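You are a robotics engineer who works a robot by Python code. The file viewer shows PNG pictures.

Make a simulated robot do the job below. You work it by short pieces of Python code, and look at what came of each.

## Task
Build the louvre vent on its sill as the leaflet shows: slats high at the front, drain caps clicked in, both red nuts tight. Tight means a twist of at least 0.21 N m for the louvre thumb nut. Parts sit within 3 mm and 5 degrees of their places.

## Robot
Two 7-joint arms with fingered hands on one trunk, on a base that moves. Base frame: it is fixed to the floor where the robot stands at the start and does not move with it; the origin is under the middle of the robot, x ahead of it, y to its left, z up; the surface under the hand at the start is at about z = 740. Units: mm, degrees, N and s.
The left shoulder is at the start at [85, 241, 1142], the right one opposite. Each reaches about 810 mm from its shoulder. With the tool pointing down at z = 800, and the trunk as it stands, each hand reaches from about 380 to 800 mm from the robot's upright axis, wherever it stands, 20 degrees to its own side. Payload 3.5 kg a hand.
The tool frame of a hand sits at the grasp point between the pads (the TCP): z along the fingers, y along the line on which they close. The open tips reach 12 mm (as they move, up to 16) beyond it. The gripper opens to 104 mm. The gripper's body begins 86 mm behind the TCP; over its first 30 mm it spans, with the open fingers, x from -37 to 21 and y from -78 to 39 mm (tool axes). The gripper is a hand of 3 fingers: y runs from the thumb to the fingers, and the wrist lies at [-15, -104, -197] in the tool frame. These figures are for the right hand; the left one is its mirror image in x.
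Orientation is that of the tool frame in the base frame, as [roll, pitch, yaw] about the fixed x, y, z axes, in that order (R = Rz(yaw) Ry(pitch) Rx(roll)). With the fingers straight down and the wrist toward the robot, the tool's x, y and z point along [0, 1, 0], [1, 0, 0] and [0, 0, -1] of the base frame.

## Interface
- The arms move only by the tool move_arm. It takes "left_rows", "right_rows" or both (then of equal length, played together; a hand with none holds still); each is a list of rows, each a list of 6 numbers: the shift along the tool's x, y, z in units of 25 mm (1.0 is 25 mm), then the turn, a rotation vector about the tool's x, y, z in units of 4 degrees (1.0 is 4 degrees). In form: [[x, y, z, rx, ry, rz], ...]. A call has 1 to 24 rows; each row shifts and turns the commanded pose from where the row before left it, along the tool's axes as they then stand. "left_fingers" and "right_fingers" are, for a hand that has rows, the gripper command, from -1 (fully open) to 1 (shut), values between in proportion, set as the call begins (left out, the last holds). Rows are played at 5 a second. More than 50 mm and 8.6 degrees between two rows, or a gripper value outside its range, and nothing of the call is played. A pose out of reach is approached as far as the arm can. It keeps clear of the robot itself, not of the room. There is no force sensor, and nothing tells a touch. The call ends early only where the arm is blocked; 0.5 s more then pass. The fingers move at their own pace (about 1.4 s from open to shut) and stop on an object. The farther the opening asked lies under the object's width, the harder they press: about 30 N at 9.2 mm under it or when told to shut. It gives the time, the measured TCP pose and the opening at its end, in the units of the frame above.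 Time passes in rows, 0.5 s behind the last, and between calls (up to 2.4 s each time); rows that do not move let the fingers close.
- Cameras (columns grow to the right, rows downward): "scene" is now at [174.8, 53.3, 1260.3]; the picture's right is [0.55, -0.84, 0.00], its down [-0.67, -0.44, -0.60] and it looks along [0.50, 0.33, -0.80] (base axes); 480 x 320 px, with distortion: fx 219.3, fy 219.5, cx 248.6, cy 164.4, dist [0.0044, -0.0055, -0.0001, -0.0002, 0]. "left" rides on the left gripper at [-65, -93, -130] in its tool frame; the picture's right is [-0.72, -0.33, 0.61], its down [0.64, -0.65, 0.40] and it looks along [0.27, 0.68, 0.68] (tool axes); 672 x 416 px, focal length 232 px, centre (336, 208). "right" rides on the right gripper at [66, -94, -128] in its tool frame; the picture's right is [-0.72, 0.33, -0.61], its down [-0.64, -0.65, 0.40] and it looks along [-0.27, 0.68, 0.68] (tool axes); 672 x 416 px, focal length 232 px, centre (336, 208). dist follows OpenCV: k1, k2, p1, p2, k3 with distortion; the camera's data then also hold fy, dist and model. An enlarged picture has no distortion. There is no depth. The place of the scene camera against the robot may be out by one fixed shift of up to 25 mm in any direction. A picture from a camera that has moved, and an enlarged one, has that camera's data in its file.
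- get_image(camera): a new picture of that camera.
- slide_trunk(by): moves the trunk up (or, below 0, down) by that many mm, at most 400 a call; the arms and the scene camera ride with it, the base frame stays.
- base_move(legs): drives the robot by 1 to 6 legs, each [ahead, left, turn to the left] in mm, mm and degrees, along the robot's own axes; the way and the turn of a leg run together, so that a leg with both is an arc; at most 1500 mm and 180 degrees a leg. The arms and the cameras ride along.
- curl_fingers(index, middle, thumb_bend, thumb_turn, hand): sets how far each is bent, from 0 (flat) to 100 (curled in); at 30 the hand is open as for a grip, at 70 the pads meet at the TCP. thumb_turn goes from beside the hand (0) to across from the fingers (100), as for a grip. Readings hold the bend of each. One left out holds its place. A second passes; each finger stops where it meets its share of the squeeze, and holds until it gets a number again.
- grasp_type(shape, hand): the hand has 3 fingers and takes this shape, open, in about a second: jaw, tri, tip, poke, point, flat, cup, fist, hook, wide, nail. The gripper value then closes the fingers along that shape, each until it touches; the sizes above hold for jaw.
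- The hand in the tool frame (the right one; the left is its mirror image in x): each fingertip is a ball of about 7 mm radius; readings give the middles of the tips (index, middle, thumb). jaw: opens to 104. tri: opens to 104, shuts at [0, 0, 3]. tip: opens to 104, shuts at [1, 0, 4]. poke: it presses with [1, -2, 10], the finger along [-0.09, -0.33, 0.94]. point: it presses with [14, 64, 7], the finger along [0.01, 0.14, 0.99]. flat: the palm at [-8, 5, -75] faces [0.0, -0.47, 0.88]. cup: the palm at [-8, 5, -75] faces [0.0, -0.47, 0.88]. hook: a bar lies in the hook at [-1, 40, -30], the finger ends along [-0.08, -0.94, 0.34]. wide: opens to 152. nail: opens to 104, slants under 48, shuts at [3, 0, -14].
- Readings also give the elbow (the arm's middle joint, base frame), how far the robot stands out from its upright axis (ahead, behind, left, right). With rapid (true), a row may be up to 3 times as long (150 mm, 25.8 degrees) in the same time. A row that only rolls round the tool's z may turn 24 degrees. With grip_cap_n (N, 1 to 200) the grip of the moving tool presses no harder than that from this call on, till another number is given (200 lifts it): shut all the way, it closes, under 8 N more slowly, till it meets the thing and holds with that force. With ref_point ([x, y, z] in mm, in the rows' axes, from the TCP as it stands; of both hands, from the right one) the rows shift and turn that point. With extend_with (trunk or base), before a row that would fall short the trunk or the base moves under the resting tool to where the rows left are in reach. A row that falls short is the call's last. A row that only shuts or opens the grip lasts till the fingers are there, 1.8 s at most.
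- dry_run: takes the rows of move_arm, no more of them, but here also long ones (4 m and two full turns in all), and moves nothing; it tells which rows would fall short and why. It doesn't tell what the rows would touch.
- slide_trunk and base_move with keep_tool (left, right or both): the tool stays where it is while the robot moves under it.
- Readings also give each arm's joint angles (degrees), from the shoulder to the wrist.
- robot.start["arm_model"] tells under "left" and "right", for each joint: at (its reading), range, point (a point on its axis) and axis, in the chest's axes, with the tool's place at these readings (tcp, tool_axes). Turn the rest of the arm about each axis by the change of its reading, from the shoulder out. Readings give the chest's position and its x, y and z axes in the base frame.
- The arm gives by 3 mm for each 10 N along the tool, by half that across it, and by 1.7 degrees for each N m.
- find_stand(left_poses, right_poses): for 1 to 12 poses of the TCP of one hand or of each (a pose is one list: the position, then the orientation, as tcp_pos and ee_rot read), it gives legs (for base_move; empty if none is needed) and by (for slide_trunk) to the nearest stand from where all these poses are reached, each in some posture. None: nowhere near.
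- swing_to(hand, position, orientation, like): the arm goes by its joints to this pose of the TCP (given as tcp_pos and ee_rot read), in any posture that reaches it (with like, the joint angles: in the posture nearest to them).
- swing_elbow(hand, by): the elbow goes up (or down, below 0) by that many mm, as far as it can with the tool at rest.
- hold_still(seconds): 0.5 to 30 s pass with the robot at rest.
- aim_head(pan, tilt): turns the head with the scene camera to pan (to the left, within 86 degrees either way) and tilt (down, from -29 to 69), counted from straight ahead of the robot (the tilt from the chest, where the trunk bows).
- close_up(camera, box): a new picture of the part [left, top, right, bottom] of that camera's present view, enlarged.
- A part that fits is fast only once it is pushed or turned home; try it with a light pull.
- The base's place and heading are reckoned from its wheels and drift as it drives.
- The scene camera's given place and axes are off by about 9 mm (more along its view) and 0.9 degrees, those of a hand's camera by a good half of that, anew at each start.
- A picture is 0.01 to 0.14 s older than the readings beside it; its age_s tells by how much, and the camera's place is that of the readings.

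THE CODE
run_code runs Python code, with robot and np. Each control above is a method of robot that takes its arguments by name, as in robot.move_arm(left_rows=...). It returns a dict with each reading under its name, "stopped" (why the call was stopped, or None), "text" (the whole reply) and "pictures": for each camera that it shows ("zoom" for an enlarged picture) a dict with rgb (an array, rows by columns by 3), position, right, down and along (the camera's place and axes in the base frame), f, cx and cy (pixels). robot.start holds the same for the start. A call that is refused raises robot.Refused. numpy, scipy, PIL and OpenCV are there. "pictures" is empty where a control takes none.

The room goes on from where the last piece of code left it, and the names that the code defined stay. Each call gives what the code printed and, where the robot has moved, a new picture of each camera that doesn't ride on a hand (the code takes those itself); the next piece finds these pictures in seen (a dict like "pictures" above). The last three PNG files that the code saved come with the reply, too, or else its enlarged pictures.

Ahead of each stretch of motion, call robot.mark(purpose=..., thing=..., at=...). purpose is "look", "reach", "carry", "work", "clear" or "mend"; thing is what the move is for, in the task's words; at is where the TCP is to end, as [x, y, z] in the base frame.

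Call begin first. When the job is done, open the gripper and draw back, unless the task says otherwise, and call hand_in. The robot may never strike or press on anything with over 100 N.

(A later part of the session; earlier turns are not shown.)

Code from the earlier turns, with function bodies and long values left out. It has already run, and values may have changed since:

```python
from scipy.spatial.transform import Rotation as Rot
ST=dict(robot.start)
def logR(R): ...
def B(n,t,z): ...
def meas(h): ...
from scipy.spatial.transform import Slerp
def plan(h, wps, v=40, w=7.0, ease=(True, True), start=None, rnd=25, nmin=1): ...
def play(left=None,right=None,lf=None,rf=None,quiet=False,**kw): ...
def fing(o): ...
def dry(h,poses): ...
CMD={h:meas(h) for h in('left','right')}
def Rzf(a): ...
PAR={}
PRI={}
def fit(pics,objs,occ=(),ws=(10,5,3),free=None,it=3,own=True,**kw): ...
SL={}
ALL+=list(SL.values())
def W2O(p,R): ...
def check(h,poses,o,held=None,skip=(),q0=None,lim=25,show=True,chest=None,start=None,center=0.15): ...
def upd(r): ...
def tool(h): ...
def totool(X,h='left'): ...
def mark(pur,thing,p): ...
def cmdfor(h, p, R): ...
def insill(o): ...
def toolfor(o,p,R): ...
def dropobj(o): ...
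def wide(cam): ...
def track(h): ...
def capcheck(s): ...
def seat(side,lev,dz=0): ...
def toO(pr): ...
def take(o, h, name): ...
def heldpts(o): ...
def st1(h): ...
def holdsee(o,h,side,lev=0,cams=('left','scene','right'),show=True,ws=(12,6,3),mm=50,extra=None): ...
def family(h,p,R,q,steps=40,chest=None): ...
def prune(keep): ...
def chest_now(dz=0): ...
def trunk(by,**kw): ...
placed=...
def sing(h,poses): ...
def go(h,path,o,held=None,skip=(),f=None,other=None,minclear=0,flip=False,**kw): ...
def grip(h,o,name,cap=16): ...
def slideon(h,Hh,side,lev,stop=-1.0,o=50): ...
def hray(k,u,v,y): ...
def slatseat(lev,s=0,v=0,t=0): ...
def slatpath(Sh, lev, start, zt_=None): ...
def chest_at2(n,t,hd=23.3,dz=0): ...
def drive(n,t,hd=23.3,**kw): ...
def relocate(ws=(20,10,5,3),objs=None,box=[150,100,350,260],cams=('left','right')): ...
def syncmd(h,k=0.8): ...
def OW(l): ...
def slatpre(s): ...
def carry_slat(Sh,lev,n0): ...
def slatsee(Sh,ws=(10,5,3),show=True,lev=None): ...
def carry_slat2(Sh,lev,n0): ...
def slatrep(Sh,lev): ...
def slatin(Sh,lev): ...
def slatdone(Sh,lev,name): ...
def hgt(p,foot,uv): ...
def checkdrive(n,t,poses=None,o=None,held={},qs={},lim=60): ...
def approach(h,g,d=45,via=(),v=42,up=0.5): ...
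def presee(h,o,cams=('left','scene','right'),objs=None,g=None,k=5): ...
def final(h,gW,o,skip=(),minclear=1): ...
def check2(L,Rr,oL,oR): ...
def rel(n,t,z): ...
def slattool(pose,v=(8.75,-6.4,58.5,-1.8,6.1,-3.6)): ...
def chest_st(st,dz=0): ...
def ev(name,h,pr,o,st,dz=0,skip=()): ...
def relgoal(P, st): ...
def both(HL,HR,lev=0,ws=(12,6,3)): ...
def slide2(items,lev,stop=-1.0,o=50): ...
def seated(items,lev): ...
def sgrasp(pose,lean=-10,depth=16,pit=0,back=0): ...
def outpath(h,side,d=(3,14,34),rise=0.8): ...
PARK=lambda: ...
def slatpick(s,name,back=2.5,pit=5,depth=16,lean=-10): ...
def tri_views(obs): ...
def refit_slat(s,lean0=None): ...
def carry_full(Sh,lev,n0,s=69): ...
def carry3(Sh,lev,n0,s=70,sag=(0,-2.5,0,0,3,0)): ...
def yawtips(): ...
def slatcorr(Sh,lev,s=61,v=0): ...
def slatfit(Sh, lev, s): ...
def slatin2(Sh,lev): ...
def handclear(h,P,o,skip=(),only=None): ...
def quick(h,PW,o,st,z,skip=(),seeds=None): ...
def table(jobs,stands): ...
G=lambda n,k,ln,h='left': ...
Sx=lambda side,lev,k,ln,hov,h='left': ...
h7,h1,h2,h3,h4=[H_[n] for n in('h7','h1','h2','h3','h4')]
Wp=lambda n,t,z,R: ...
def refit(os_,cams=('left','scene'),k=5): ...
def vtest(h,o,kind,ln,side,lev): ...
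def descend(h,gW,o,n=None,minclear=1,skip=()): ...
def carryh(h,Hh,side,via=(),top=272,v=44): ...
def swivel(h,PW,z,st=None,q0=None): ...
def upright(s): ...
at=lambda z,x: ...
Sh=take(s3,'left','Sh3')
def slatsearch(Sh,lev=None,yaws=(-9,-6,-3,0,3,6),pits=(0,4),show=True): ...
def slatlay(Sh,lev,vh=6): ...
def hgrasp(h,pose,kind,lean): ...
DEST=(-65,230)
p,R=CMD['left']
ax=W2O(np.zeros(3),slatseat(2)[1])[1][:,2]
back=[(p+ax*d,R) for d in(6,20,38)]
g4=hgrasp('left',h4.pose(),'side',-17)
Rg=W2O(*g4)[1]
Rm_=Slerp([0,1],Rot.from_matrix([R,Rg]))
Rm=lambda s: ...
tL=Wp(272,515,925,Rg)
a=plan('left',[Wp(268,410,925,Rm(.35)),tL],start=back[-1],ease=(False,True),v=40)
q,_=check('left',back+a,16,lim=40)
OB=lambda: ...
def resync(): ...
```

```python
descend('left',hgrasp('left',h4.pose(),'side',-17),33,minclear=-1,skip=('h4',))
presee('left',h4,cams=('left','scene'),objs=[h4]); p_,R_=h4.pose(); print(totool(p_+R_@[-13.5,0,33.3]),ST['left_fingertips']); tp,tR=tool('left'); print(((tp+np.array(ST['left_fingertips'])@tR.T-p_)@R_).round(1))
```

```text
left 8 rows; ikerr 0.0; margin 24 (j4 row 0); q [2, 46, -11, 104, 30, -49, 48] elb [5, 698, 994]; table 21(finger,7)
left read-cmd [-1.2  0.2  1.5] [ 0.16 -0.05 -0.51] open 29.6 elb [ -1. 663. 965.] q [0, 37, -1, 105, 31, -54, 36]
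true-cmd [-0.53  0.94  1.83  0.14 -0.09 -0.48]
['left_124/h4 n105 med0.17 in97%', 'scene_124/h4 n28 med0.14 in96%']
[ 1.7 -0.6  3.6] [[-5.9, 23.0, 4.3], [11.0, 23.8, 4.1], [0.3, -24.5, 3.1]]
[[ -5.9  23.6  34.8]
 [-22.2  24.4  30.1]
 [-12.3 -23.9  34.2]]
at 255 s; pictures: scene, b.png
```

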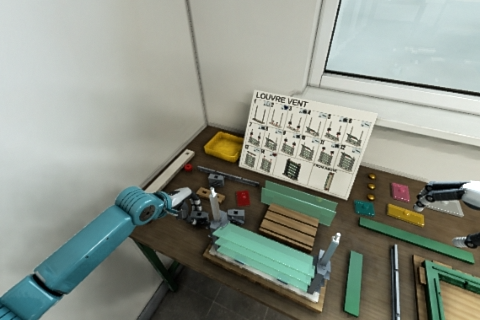

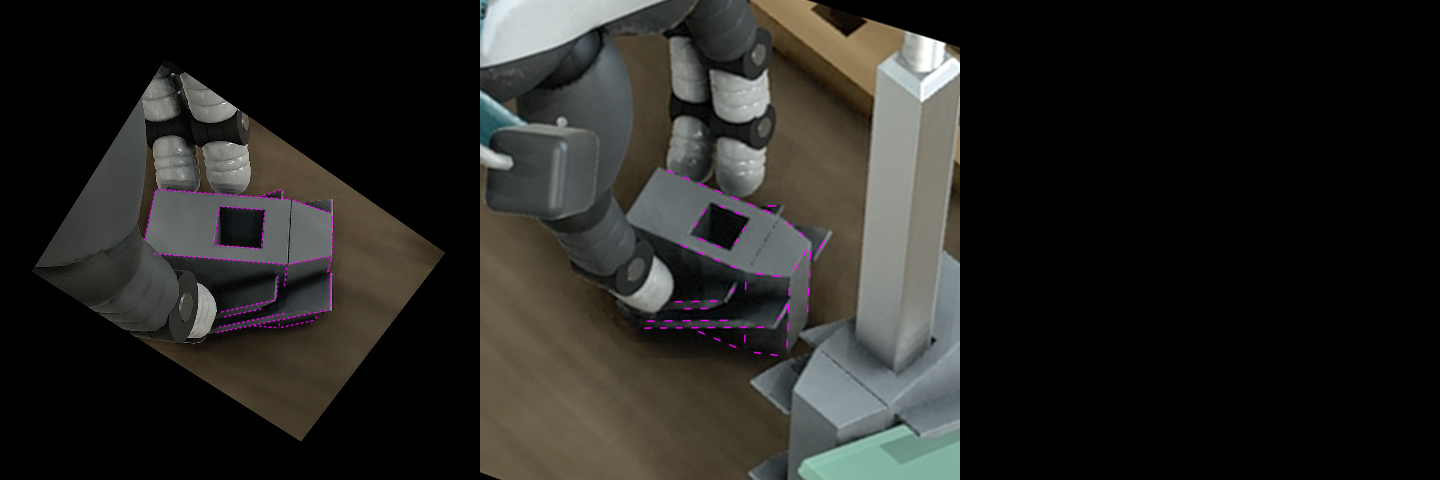

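```python
HL=grip('left',h4,'H4')
path=carryh('left',HL,1,via=[(420,590,900,.3),(410,560,1075,.8)],top=275)
check('left',path,22,heldpts(HL),lim=40); print(dry('left',path)[:200],sing('left',path))
```

```text
opening 16.6 [[-5.9, 14.7, 4.5], [10.2, 16.3, 3.7], [1.1, -16.3, 2.4]]
true-cmd [-0.62  1.03  1.74  0.08 -0.25 -0.52]
[-1.16 -0.89 38.62 -1.13  0.48 -2.16] [401.2 577.2 740.2] [ -1.14   0.46 -73.42] ['left_125/H4 n148 med0.24 in89%']
left 22 rows; ikerr 0.0; margin 16 (j6 row 16); q [79, 53, -57, 90, 119, -95, -42] elb [193, 708, 1160]; table 0(held,0), postL 13(held,21), L3 40(cam,0)
every row is in reach
left fingertips at the last pose, as now bent (base frame): [[138.0, 566.0, 1059.0], [152.0, 571.0, 1055.0], [131.0, 597.0, 1058.0]] [401, 393, 381, 373, 367, 365, 366, 369, 372, 376, 384, 394, 405, 419, 434, 448, 457, 467, 476, 481, 480, 479]
at 257 s; pictures: scene, a.png
```

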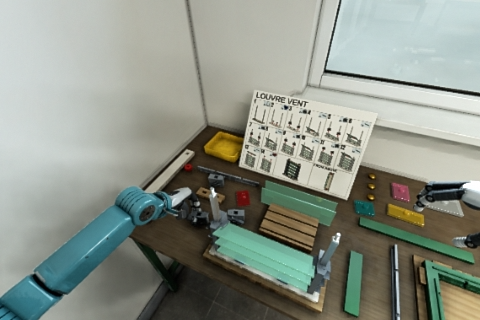

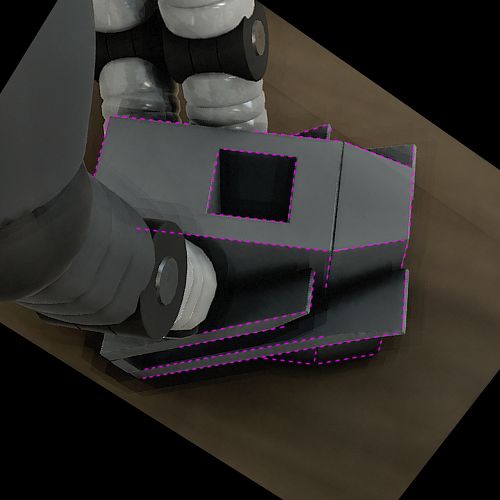

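```python
mark('carry','slat holder',W2O(*toolfor(HL,*seat(1,3)))[0]); go('left',path,22,heldpts(HL),skip=('table',)); print(ST['left_fingertips'])
ps=holdsee(HL,'left',1,ws=(20,10,5,3))
```

```text
left 22 rows; ikerr 0.0; margin 16 (j6 row 16); q [79, 53, -57, 90, 119, -95, -42] elb [193, 708, 1160]; postL 13(held,21)
left read-cmd [ 0.5 -0.7  1.3] [ 0.09  0.12 -0.36] open 16.8 elb [ 199.  693. 1127.] q [70, 48, -42, 91, 112, -103, -38]
[[-5.9, 14.7, 4.5], [11.3, 16.4, 4.8], [0.1, -16.5, 3.2]]
true-cmd [-0.43 -0.11  0.35 -0.    0.01 -0.34]
in hand [-1.46 -0.96 38.65 -1.41  0.24 -1.73] in sill (array([ -0.73, 128.2 , 253.41]), array([  -0.27,   -0.26, -179.91])) ['left_126/H4 n131 med0.43 in88%', 'scene_126/H4 n74 med0.32 in89%']
at 261 s; pictures: scene, b.png
```

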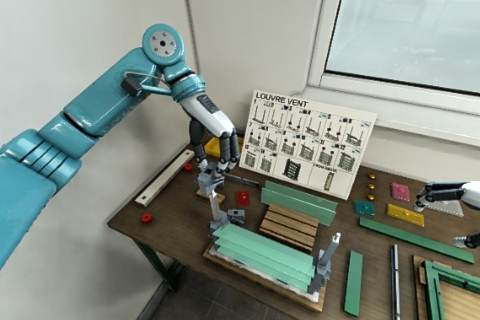

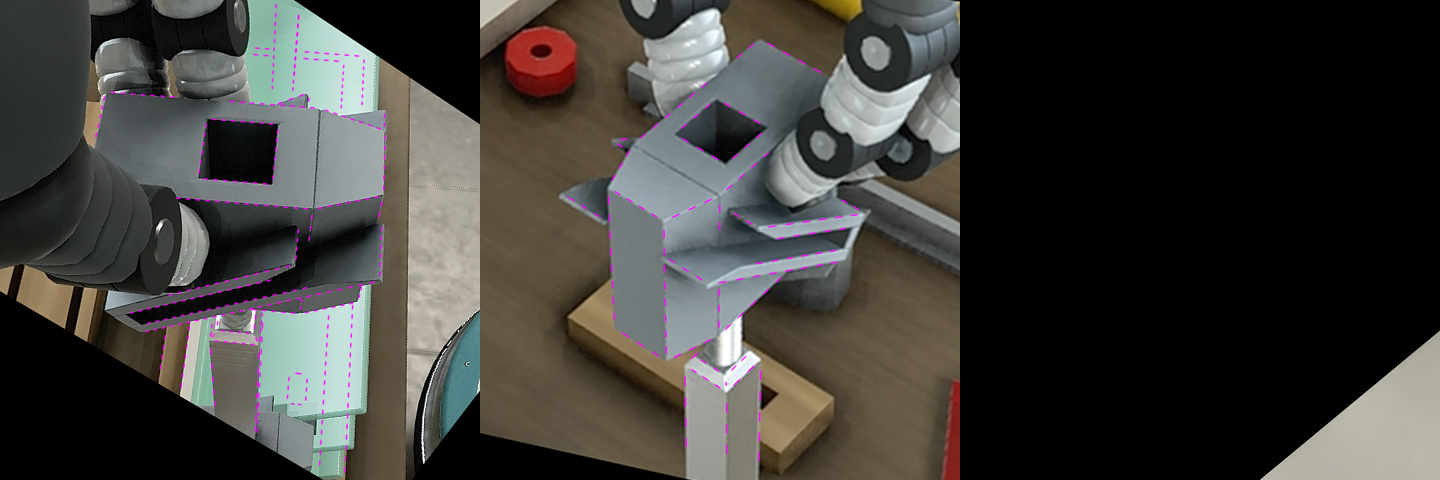

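```python
slide2([('left',HL,1)],3,o=20); seated([('left',HL,1)],3)
```

```text
left 14 rows; ikerr 0.0; margin 16 (j6 row 0); q [63, 51, -57, 88, 110, -86, -54] elb [177, 702, 1103]; postL 4(finger,13)
left read-cmd [-1.2 -0.3  1.1] [ 0.02  0.04 -0.05] open 15.8 elb [ 191.  694. 1111.] q [65, 48, -42, 91, 110, -100, -42]
left read-cmd [-1.6 -0.6  3.8] [-0.2   0.05 -0.19] open 16.0 elb [ 172.  692. 1077.] q [55, 48, -44, 88, 104, -93, -52]
left in sill (array([  0.  , 128.41, 126.67]), array([   0.12,    0.42, -178.03])) ['left_128/H4 n114 med0.38 in83%', 'scene_128/H4 n49 med0.32 in84%']
at 265 s; pictures: scene, b.png
```

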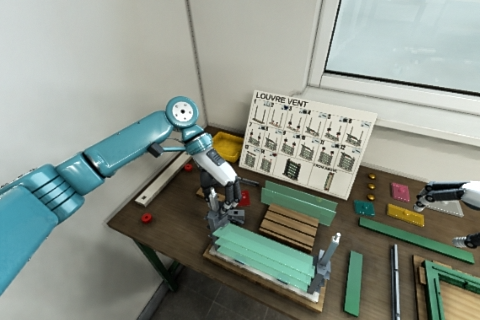

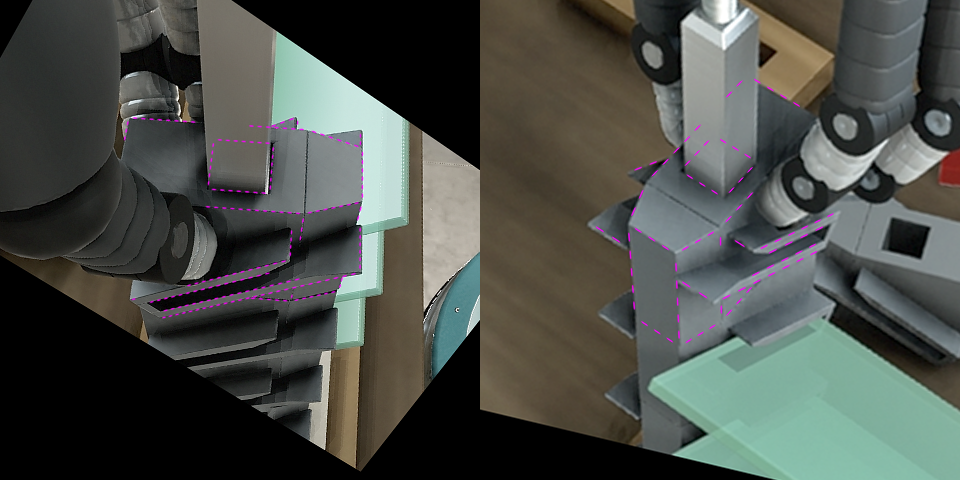

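```python
L4=placed('L4',1,3); p,R=CMD['left']; g2=W2O(*hgrasp('left',h2.pose(),'side',-17)); sl=Slerp([0,1],Rot.from_matrix([R,g2[1]])); Rm=lambda s:sl(s).as_matrix()
out=[(p+B(a,0,b),R) for a,b in((2,3),(12,11),(32,18))]
a=plan('left',[(p+B(75,15,15),Rm(.15)),Wp(520,580,900,Rm(.75)),(g2[0]+[0,0,75],g2[1]),(g2[0]+[0,0,26],g2[1])],start=out[-1],ease=(False,True),v=40,w=7.6,rnd=25)
check('left',out+a,34,lim=40); print(dry('left',out+a)[:200],sing('left',out+a))
```

```text
left 19 rows; ikerr 0.0; margin 22 (j6 row 2); q [48, 42, -38, 58, 62, -43, 15] elb [168, 670, 1042]; L4_rib -3(finger,0), L4 5(finger,0), postL 11(finger,0), h2 12(finger,18), h2_rib 18(finger,18), L3 25(finger,0), L3_rib 34(finger,0), rail 35(finger,18)
every row is in reach
left fingertips at the last pose, as now bent (base frame): [[275.0, 801.0, 804.0], [266.0, 815.0, 800.0], [246.0, 789.0, 803.0]] [489, 496, 513, 514, 514, 507, 498, 490, 483, 477, 472, 469, 467, 468, 473, 481, 490, 502, 508]
at 265 s; pictures: scene
```

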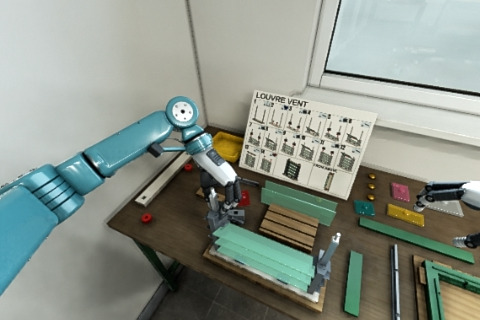

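```python
mark('reach','slat holder',g2[0]); go('left',[CMD['left']]*2+out+a,34,f=fing(34),skip=('L4',),minclear=2); dropobj(HL)
dropobj(h2); refit([h2]); track('left'); print(ST['left_fingertips'])
```

```text
left 21 rows; ikerr 0.0; margin 23 (j6 row 4); q [48, 42, -39, 58, 62, -42, 15] elb [168, 670, 1042]; postL 11(finger,0), h2 12(finger,20), h2_rib 18(finger,20), L3 24(finger,0)
left read-cmd [-0.5 -0.9  1.8] [-0.27  0.05 -0.45] open 32.0 elb [ 170.  674. 1051.] q [50, 44, -44, 58, 66, -41, 16]
h2 [561.5 607.2 739.7] [  0.     0.   -79.56] moved [-0.3  0.4  0. ] ['left_129/h2 n100 med0.16 in91%', 'scene_129/h2 n31 med0.20 in90%']
true-cmd [-0.69  0.04  1.83 -0.23  0.02 -0.43]
[[-6.3, 23.8, 4.6], [10.9, 23.0, 4.2], [-0.2, -25.4, 3.2]]
at 271 s; pictures: scene, b.png
```

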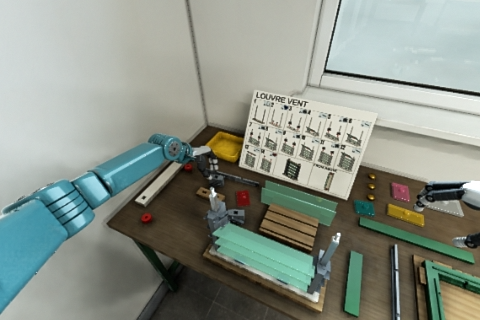

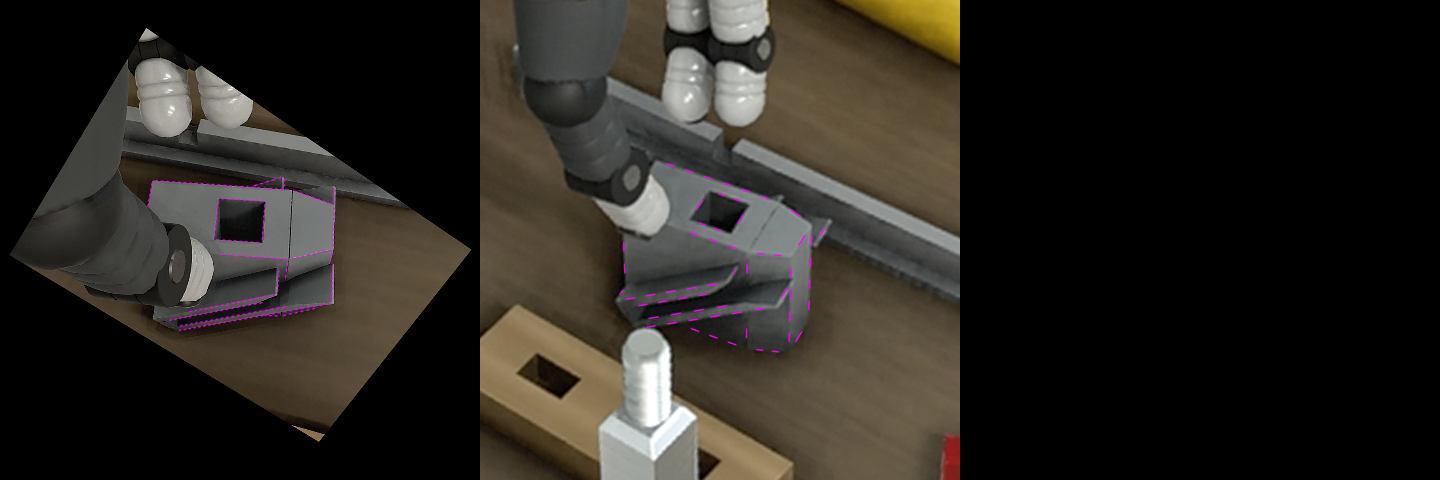

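```python
final('left',hgrasp('left',h2.pose(),'side',-17),33,skip=('h2',))
HL=grip('left',h2,'H2')
path=carryh('left',HL,-1,via=[(545,590,900,.2),(470,430,1075,.65),(385,275,1092,.95)],top=275)
check('left',path,22,heldpts(HL),lim=60); print(dry('left',path)[:200],sing('left',path))
```

```text
left 4 rows; ikerr 0.0; margin 50 (j4 row 3); q [47, 39, -39, 52, 63, -39, 11] elb [173, 658, 1034]; rail 11(finger,3), cblock 19(thumb,3), table 21(finger,3)
left read-cmd [-0.9 -0.9  3.6] [ 0.01 -0.51 -0.55] open 32.0 elb [ 174.  664. 1042.] q [49, 41, -44, 53, 66, -37, 12]
opening 14.2 [[-5.3, 14.7, 3.9], [10.6, 16.3, 4.1], [0.2, -15.9, 4.0]]
true-cmd [-0.14 -0.41  2.    0.03 -0.4  -0.45]
[-1.12 -0.86 39.26 -0.06 -0.18 -1.7 ] [561.3 606.4 739.6] [ -0.06  -0.18 -81.26] ['left_131/H2 n160 med0.23 in87%']
left 21 rows; ikerr 0.0; margin 29 (j6 row 15); q [84, 18, -65, 87, 104, -81, -17] elb [287, 554, 1154]; table -0(held,0), postR 13(held,20), rail 17(finger,0), cblock 21(held,0)
every row is in reach
left fingertips at the last pose, as now bent (base frame): [[237.0, 329.0, 1060.0], [252.0, 335.0, 1055.0], [229.0, 360.0, 1059.0]] [519, 513, 503, 492, 485, 480, 477, 477, 481, 489, 499, 513, 527, 542, 560, 580, 603, 621, 630, 629, 628]
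at 273 s; pictures: scene, a.png
```

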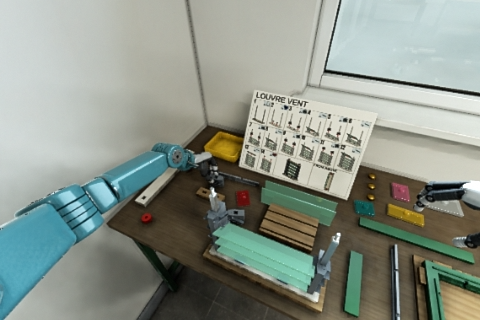

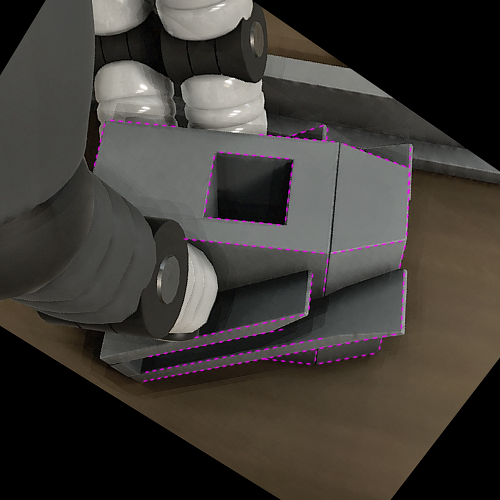

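```python
mark('carry','slat holder',W2O(*toolfor(HL,*seat(-1,3)))[0]); go('left',path,22,heldpts(HL),skip=('table',)); print(ST['left_fingertips'])
ps=holdsee(HL,'left',-1,ws=(20,10,5,3))
print(swivel('left',toolfor(HL,*seat(-1,3)),ST['chest position'][2],q0=ST['left_joint angles']))
g=W2O(*toolfor(HL,*seat(-1,3))); check('left',plan('left',[g],v=20),20,lim=60,center=0);
```

```text
left 21 rows; ikerr 0.0; margin 29 (j6 row 15); q [84, 18, -65, 87, 104, -81, -17] elb [287, 554, 1154]; postR 13(held,20), rail 17(finger,0), cblock 21(held,0)
left read-cmd [-2.4 -2.3  2.8] [ 0.06 -0.06 -0.46] open 14.6 elb [ 283.  535. 1129.] q [78, 15, -55, 88, 97, -88, -15]
[[-5.3, 14.7, 3.9], [10.6, 16.3, 4.1], [0.2, -15.9, 4.0]]
true-cmd [-1.54 -0.68  1.83 -0.05 -0.03 -0.5 ]
in hand [-0.78 -0.91 39.13 -0.2   0.29 -1.05] in sill (array([  -1.33, -127.9 ,  254.85]), array([  -0.09,    0.47, -179.85])) ['left_132/H2 n127 med0.41 in89%', 'scene_132/H2 n94 med0.41 in87%', 'right_132/H2 n151 med0.68 in64%']
([(-129, (294, 515, 1261), 115), (-116, (294, 538, 1224), 112), (-89, (284, 555, 1146), 70), (-60, (258, 532, 1063), 12), (-32, (222, 465, 1003), 16), (-18, (201, 414, 990), 54)], 84)
left 8 rows; ikerr 0.2; margin 27 (j6 row 0); q [65, 16, -60, 84, 90, -80, -27] elb [257, 542, 1063]; postR 4(finger,2), postL 13(forearm,7), R3 24(finger,7), R3_rib 34(finger,7), S3 42(thumb,7)
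at 278 s; pictures: scene, b.png
```

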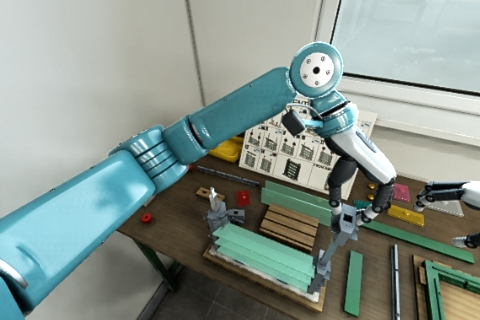

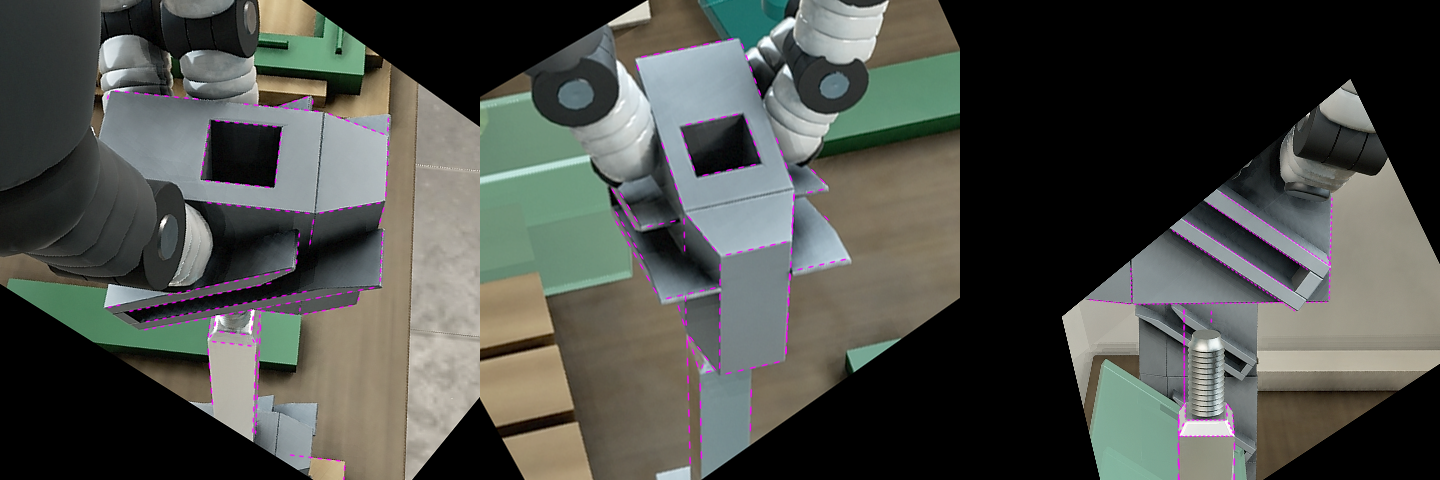

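```python
r=upd(robot.swing_elbow(hand='left',by=45)); print(r['stopped']); st1('left')
ps=holdsee(HL,'left',-1,ws=(8,4,3),show=False)
check('left',plan('left',[g],v=20),20,lim=60,center=0);
```

```text
None
left read-cmd [-2.5 -2.5  2.8] [ 0.02 -0.19 -0.43] open 14.6 elb [ 288.  559. 1173.] q [88, 20, -70, 88, 109, -77, -18]
true-cmd [-1.55 -1.07  2.   -0.09 -0.11 -0.47]
in hand [-0.72 -0.86 39.52 -0.43  0.18 -1.3 ] in sill (array([  -1.49, -128.36,  254.62]), array([ -0.25,   0.42, 179.93])) ['left_133/H2 n125 med0.48 in86%', 'scene_133/H2 n93 med0.57 in65%', 'right_133/H2 n150 med0.65 in70%']
left 8 rows; ikerr 0.2; margin 39 (j6 row 0); q [76, 20, -76, 84, 102, -68, -28] elb [272, 559, 1107]; postR 4(finger,2), R3 24(finger,7), R3_rib 34(finger,7), S3 42(thumb,7), postL 45(forearm,7)
at 279 s; pictures: scene, 2760_zoom.png, 2761_zoom.png, 2762_zoom.png
```

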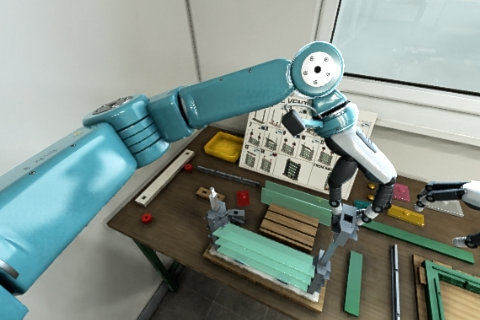

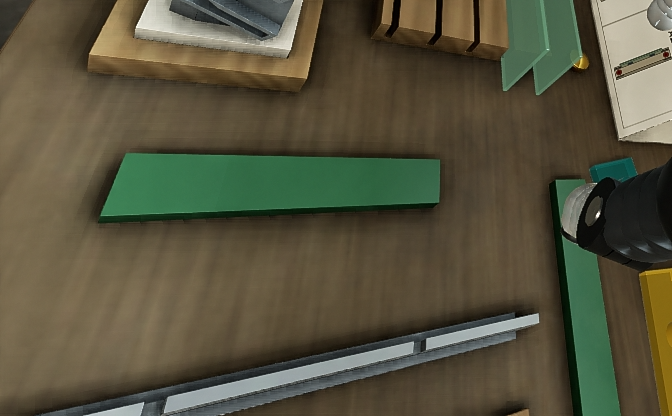

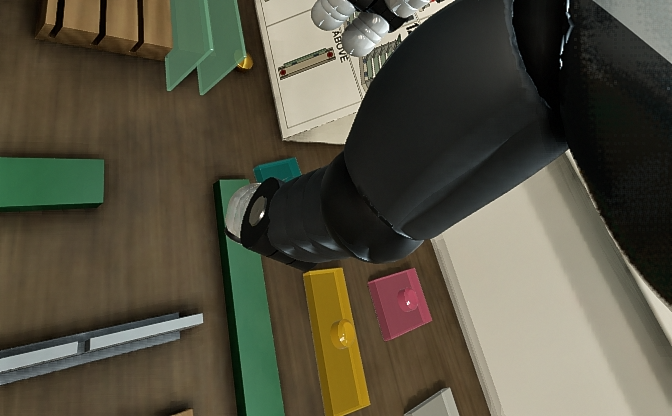

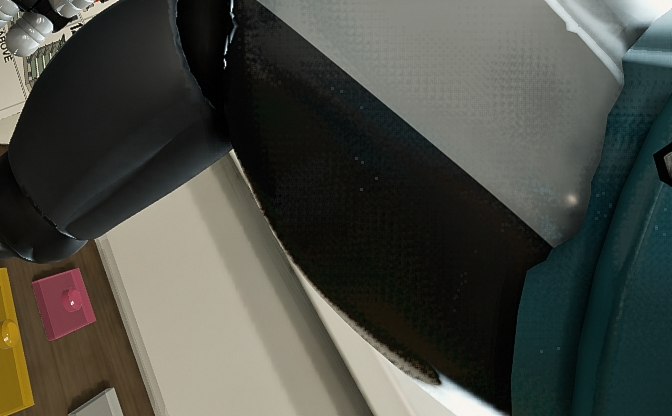

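```python
slide2([('left',HL,-1)],3,o=20); seated([('left',HL,-1)],3)
```

```text
left 14 rows; ikerr 0.0; margin 36 (j6 row 2); q [69, 18, -67, 84, 95, -74, -27] elb [263, 552, 1079]; postR 4(finger,13)
left read-cmd [-1.2 -0.9  1.4] [ 0.15 -0.15  0.03] open 14.6 elb [ 282.  566. 1149.] q [84, 21, -72, 88, 106, -74, -20]
left read-cmd [-1.1 -0.3  4. ] [ 0.07 -0.19 -0.04] open 14.7 elb [ 269.  562. 1106.] q [76, 21, -76, 85, 102, -68, -27]
left in sill (array([   0.23, -127.34,  126.36]), array([  -0.05,   -0.37, -179.13])) ['left_135/H2 n114 med0.42 in88%', 'scene_135/H2 n59 med0.30 in81%']
at 283 s; pictures: scene, b.png
```

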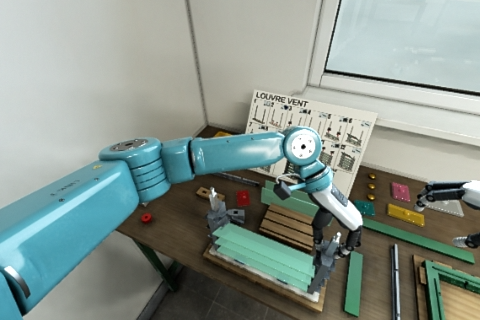

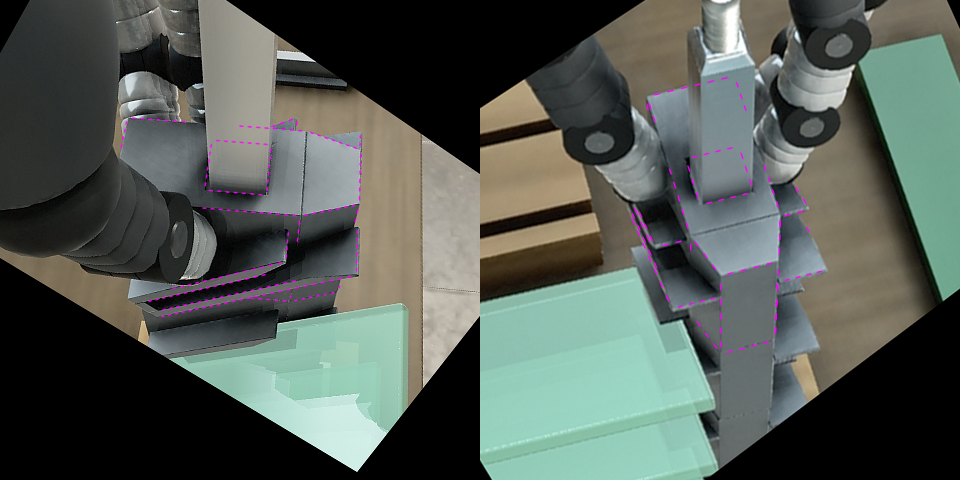

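```python
R4=placed('R4',-1,3); s4=SL[3]; s5=SL[4]; DEST=(-132,105)
print(swivel('left',sgrasp(upright(s4)[:2],-10,14,5,3),1210,st=DEST))
p,R=CMD['left']; pu,Ru,off=upright(s4); gS=W2O(*sgrasp((pu,Ru),-10,14,5,0)); sl=Slerp([0,1],Rot.from_matrix([R,gS[1]])); Rm=lambda s:sl(s).as_matrix()
out=[(p+B(a,0,b),R) for a,b in((2,3),(12,11),(32,20))]
tL=Wp(575,405,965,gS[1])
a=plan('left',[(p+B(80,25,35),Rm(.15)),tL],start=out[-1],ease=(False,True),v=40,w=7.6,rnd=25)
q,_=check('left',out+a,34,lim=60); print(dry('left',out+a)[:200],sing('left',out+a))
checkdrive(*DEST,{'left':tL},{'left':34},qs={'left':q},lim=80)
```

```text
([(-147, (224, 417, 1178), 44), (-135, (218, 434, 1164), 36), (-100, (194, 461, 1113), 13), (-64, (169, 454, 1056), 13), (-28, (150, 410, 1008), 36), (5, (145, 340, 992), 62), (39, (159, 275, 1017), 54), (55, (169, 255, 1038), 41)], 56)
left 16 rows; ikerr 0.0; margin 38 (j2 row 2); q [70, 35, -60, 87, 44, -65, 49] elb [236, 636, 1102]; R4_rib -3(finger,0), R4 5(finger,0), postR 11(finger,0), R3 25(finger,0), R3_rib 33(finger,0), postL 37(forearm,0), S3 43(thumb,0)
every row is in reach
left fingertips at the last pose, as now bent (base frame): [[374.0, 608.0, 966.0], [368.0, 623.0, 963.0], [343.0, 601.0, 963.0]] [637, 643, 656, 647, 638, 623, 608, 595, 584, 575, 567, 562, 559, 559, 560, 561]
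drive left postL 61(forearm,0.45), postR 76(cam,1.00)
drive right
at 283 s; pictures: scene
```

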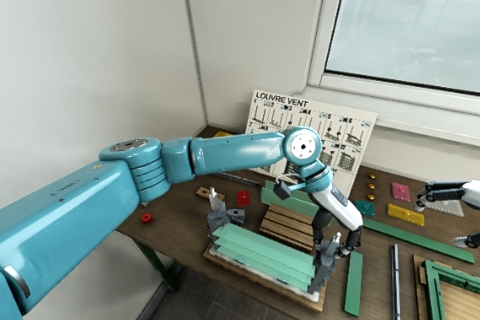

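```python
DEST=(-146,100); tL=Wp(590,420,965,gS[1]); a=plan('left',[(p+B(80,25,35),Rm(.15)),tL],start=out[-1],ease=(False,True),v=40,w=7.6,rnd=25)
mark('clear','slat holder',tL[0]); go('left',[CMD['left']]*2+out+a,34,f=fing(34),skip=('R4',),minclear=2); dropobj(HL)
checkdrive(*DEST,lim=80); q,b=None,None
mark('reach','glass slat',gS[0]); drive(*DEST)
ps=relocate(objs=OB(),box=[130,100,350,280]); resync(); refit_slat(s4)
```

```text
left 18 rows; ikerr 0.0; margin 38 (j6 row 4); q [71, 35, -59, 82, 46, -63, 44] elb [238, 634, 1104]; postR 11(finger,0), R3 23(finger,0)
left read-cmd [-0.3 -2.4  3. ] [-0.05 -0.26 -0.23] open 31.6 elb [ 242.  646. 1148.] q [82, 39, -77, 83, 53, -55, 52]
drive left postR 78(cam,1.00)
drive right 
left read-cmd [-5.6  4.   3.1] [ 0.01 -0.13 -0.25] open 31.6 elb [ 170.  510. 1145.] q [82, 39, -77, 83, 53, -55, 52]
right read-cmd [-3.1  5.  -1.5] [-0.15  0.33  0.08] open 62.9 elb [  73. -350. 1067.] q [49, 49, -31, 106, 83, -66, -21]
robot [-145.  108.    0.] 23.1 [712.0, 240.0, 478.0, 535.0]
stand7 [ 4.79 -8.9  -0.04] [array([-0.1, -0.2,  0.3, -0. , -0. ,  0. ]), array([ 0.1, -0. , -0.3, -0. ,  0. , -0. ]), array([-0.1,  0.1, -0.4, -0. , -0. ,  0. ])]
true-cmd [-1.4  -0.74  2.81  0.06 -0.12 -0.3 ]
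true-cmd [ 1.4   0.74 -1.28 -0.14  0.24  0.06]
slat4 [546.9 308.2 746.6] [-0.04  2.71 -0.5 ] ['left_137/slat4 n18 med0.26 in83%', 'scene_137/slat4 n36 med0.28 in83%', 'right_137/slat4 n34 med0.76 in59%']
at 289 s; pictures: scene, b.png
```

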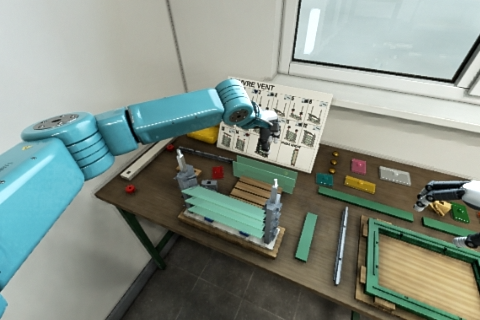

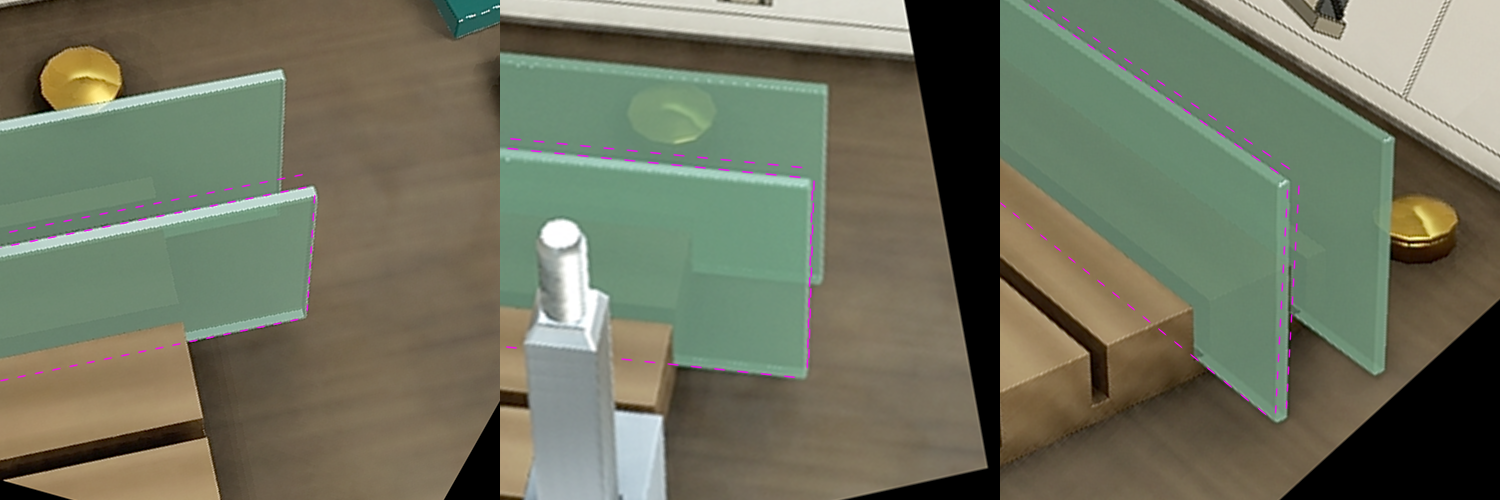

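```python
refit_slat(s5,0); refit_slat(s4,0)
```

```text
slat5 [581.9 307.8 745.8] [-0.19 -0.02 -0.72] ['left_137/slat5 n24 med0.42 in62%', 'scene_137/slat5 n43 med0.28 in100%', 'right_137/slat5 n40 med0.22 in100%']
slat4 [547.6 308.2 746. ] [-0.13 -0.09 -0.71] ['left_137/slat4 n28 med0.33 in71%', 'scene_137/slat4 n49 med0.31 in94%', 'right_137/slat4 n44 med0.20 in95%']
at 289 s; pictures: b.png
```

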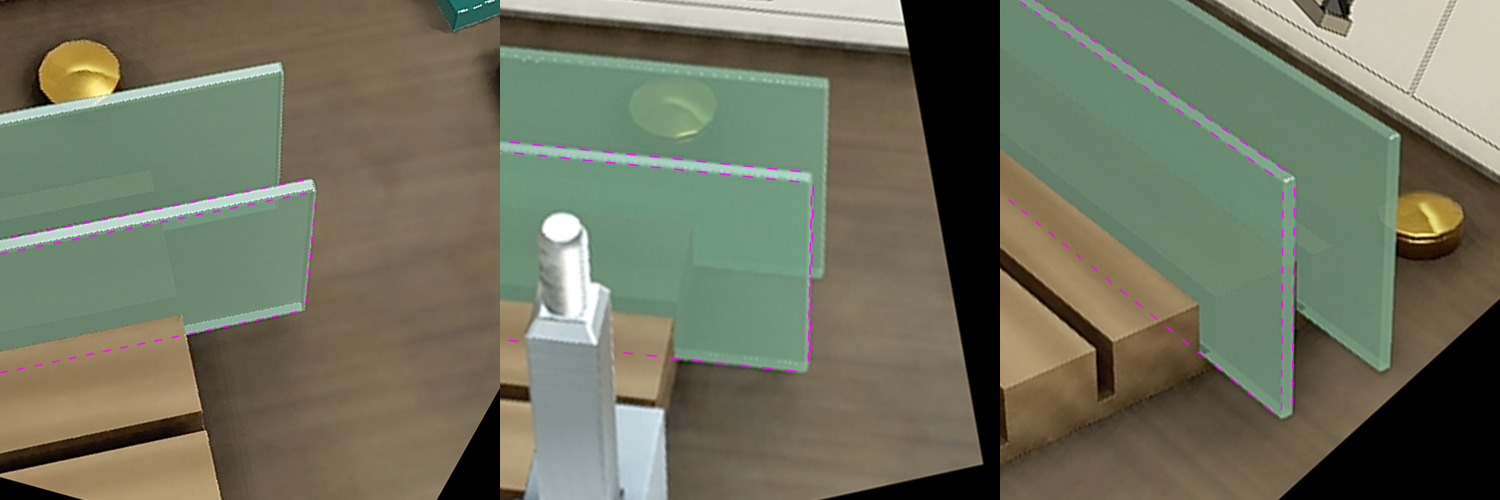

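```python
pu,Ru,off=upright(s4); gW=sgrasp((pu,Ru),-10,14.5,5,2.8); gS=cmdfor('left',*gW)
b=plan('left',[(gS[0]+[0,0,80],gS[1]),(gS[0]+[0,0,27],gS[1])],v=32)
go('left',b,11,f=fing(11.5),minclear=4); slatpre(s4); print(ST['left_fingertips'])
g=cmdfor('left',*gW); print((g[0]-CMD['left'][0]).round(1)); check('left',[(g[0]+[0,0,z],g[1]) for z in(20,10,0)],11,center=0);
```

```text
left 7 rows; ikerr 0.0; margin 49 (j2 row 6); q [63, 26, -59, 56, 46, -42, 32] elb [163, 456, 1062]; slat4 5(finger,6), slat5 15(finger,6), postL 15(forearm,6)
left read-cmd [-1.  -1.   3.3] [-0.01 -0.07 -0.26] open 9.8 elb [ 176.  468. 1095.] q [72, 30, -80, 58, 54, -36, 42]
true-cmd [-1.23 -1.55  2.64  0.01 -0.1  -0.27]
slat top in tool [ 3.6  1.8 15.5] ['left_138/slat4 n50 med0.79 in64%', 'left_138/slat5 n24 med0.86 in50%']
[[-5.5, 13.2, 5.0], [11.1, 12.9, 3.8], [0.0, -13.6, 2.6]]
[ -0.2   0.8 -26.8]
left 3 rows; ikerr 0.3; margin 48 (j4 row 2); q [70, 27, -80, 50, 56, -31, 38] elb [175, 454, 1081]; slat5 1(finger,2), slat4 2(finger,2), postL 12(forearm,1)
at 291 s; pictures: scene, b.png
```

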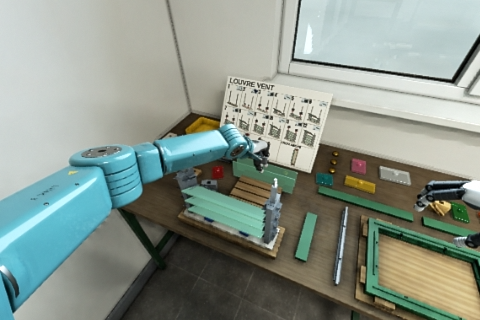

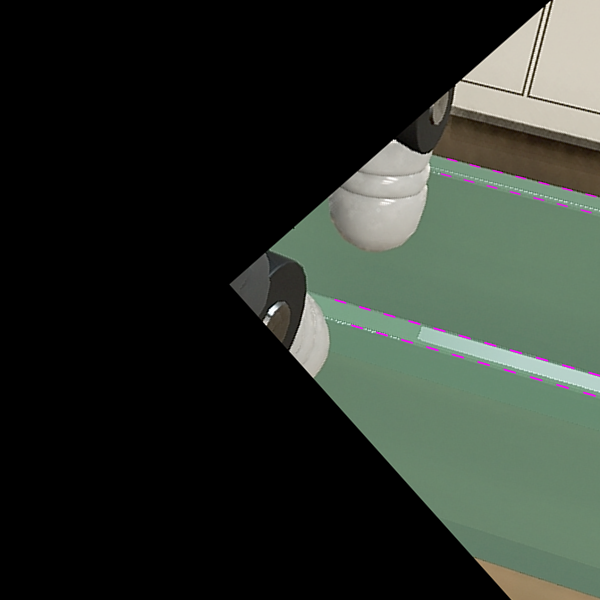

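```python
e0=meas('left')[0]-CMD['left'][0]; ex=W2O(pu,Ru)[1][:,0]
go('left',[(g[0]+[0,0,z]+ex*x,g[1]) for z,x in((21,.8),(14,.5),(8,0),(3,0),(0,0))],11,minclear=-3); d=meas('left')[0]-CMD['left'][0]-e0; print('deflection',d.round(1))
def pinchslat(s,name,shift=1.5):
    p,R=CMD['left']; play(left=[(p+ex*shift*.5,R),(p+ex*shift,R),(p+ex*shift,R)],lf=1,grip_cap_n=22,quiet=True); st1('left'); print(ST['left_opening'],ST['left_fingertips'])
    PAR[s.pn][4]=-1.3 if shift else 0; dropobj(s)
    pw=wide('left'); fit([pw],[x for x in OB() if x is not s],[s],ws=(6,3),free=[pw['d']],seg=30)
    Sh=take(s,'left',name); slatsee(Sh,ws=(14,7,3)); return Sh
if d[2]<3: Sh=pinchslat(s4,'Sh4')
```

```text
left 5 rows; ikerr 0.0; margin 47 (j2 row 4); q [62, 24, -60, 50, 47, -37, 29] elb [164, 445, 1055]; slat5 1(finger,4), slat4 2(finger,4), postL 12(forearm,0)
left read-cmd [-0.5 -0.6  3.3] [-0.05 -0.04 -0.23] open 9.8 elb [ 174.  460. 1084.] q [70, 28, -80, 52, 56, -32, 38]
deflection [ 0.6  0.4 -0.1]
left read-cmd [-0.6 -0.6  2.6] [-0.09  0.05 -0.25] open 0.0 elb [ 175.  452. 1079.] q [70, 27, -79, 50, 56, -32, 38]
0.0 [[-8.1, 4.3, 3.1], [10.4, 5.8, 4.1], [-1.6, -7.5, 2.8]]
true-cmd [-0.6  -0.97  1.65  0.01 -0.03 -0.29]
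in hand [ 9.48 -4.82 61.04 -0.16 -0.14 -0.41] in sill (array([198.7 , -30.86, -23.08]), array([-0.22, -1.48, -0.47])) ['left_140/Sh4 n46 med0.42 in67%', 'scene_140/Sh4 n23 med0.46 in83%', 'right_140/Sh4 n27 med0.34 in93%']
at 294 s; pictures: scene, b.png
```

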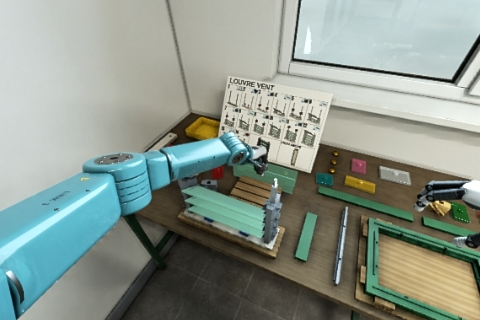

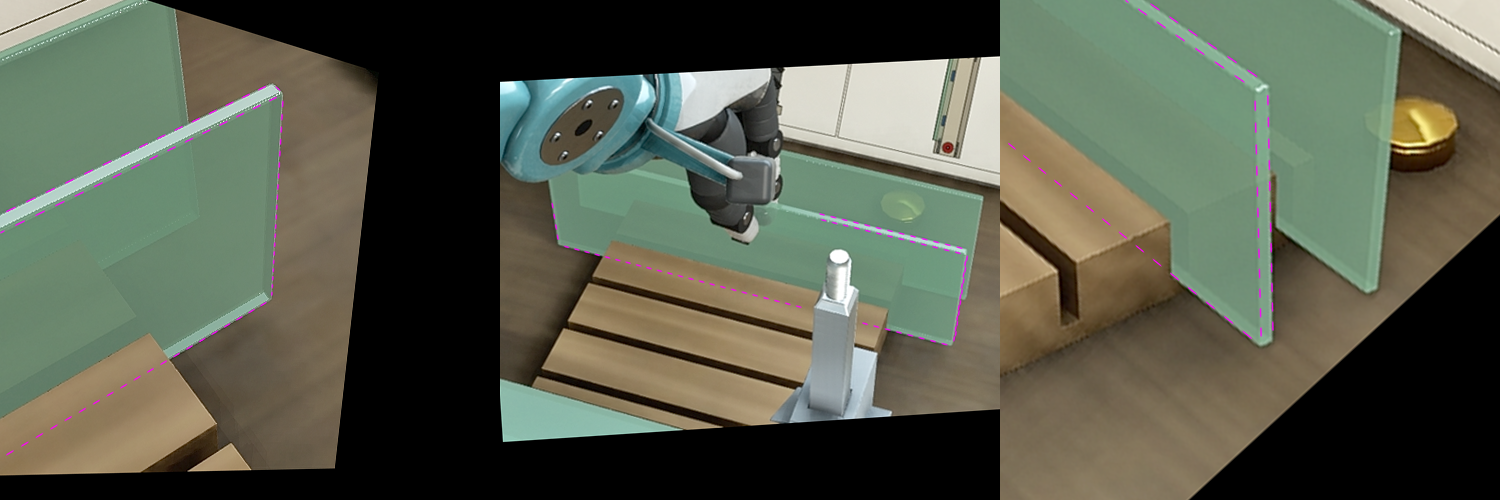

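```python
p,R=CMD['left']; lift=[(p+[0,0,z],R) for z in(3,11,24)]+plan('left',[(p+[0,0,68]-ex*15,R),(p+[0,0,88]-ex*60,R)],start=(p+[0,0,24],R),ease=(False,True),v=30)
mark('carry','glass slat',W2O(*toolfor(Sh,*slatseat(3)))[0])
go('left',lift,4,heldpts(Sh),skip=('rack',)); trunk(120,keep_tool='right'); print(ST['left_fingertips'],yawtips())
P=slatsearch(Sh,pits=(0,),yaws=(-6,-3,0,3,6))
path=carry3(Sh,3,insill(Sh)[0][0],sag=(0,-4,0,0,4,0)); check('left',path,4,heldpts(Sh),lim=30); print(dry('left',path)[:200],sing('left',path))
```

```text
left 7 rows; ikerr 0.0; margin 48 (j4 row 0); q [60, 40, -57, 86, 41, -56, 45] elb [129, 519, 1070]; slat5 3(finger,0), table 6(held,0), postL 13(forearm,0)
left read-cmd [-2.8  0.1  2.4] [-0.05 -0.04 -0.13] open 0.0 elb [ 140.  535. 1115.] q [73, 44, -78, 87, 46, -48, 56]
left read-cmd [-1.8  0.5  1.6] [ 0.19 -0.37 -0.26] open 0.0 elb [ 113.  489. 1173.] q [53, 32, -46, 78, 39, -58, 35]
right read-cmd [-0.   0.8 -3.4] [-0.15  0.33  0.15] open 62.9 elb [  37. -328. 1145.] q [37, 42, -36, 91, 81, -55, -38]
chest [-159.8, 45.3, 1328.7] 2.9 [-424.0, 331.0]
[[-7.5, 4.9, 3.5], [12.7, 4.9, 3.6], [0.1, -8.1, 2.9]] 0.0
true-cmd [-0.96  0.7   1.33  0.19 -0.28 -0.24]
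[(90, np.float64(-0.1)), (53, np.float64(0.8)), (45, np.float64(-1.8)), (34, np.float64(-4.5)), (28, np.float64(5.4))]
in sill (array([138.43, -29.06, 183.59]), array([ 0.11, -0.67, -0.14]))
[ 9.87 -5.72 61.9   0.11  0.96 -0.12] ['left_142/Sh4 n48 med0.90 in60%', 'scene_142/Sh4 n31 med0.53 in90%', 'right_142/Sh4 n42 med0.28 in83%']
left 20 rows; ikerr 0.0; margin 14 (j4 row 12); q [-26, 6, 7, 108, -22, 25, 35] elb [-226, 382, 1052]; postR 13(held,4), R4 13(held,19), L4 13(held,19), postL 14(held,8), R4_rib 22(held,19), L4_rib 22(held,19)
every row is in reach
left fingertips at the last pose, as now bent (base frame): [[101.0, 423.0, 986.0], [97.0, 441.0, 984.0], [94.0, 427.0, 974.0]] [555, 546, 532, 508, 484, 457, 428, 394, 366, 352, 346, 345, 349, 358, 373, 394, 417, 437, 447, 454]
at 299 s; pictures: scene, b.png
```

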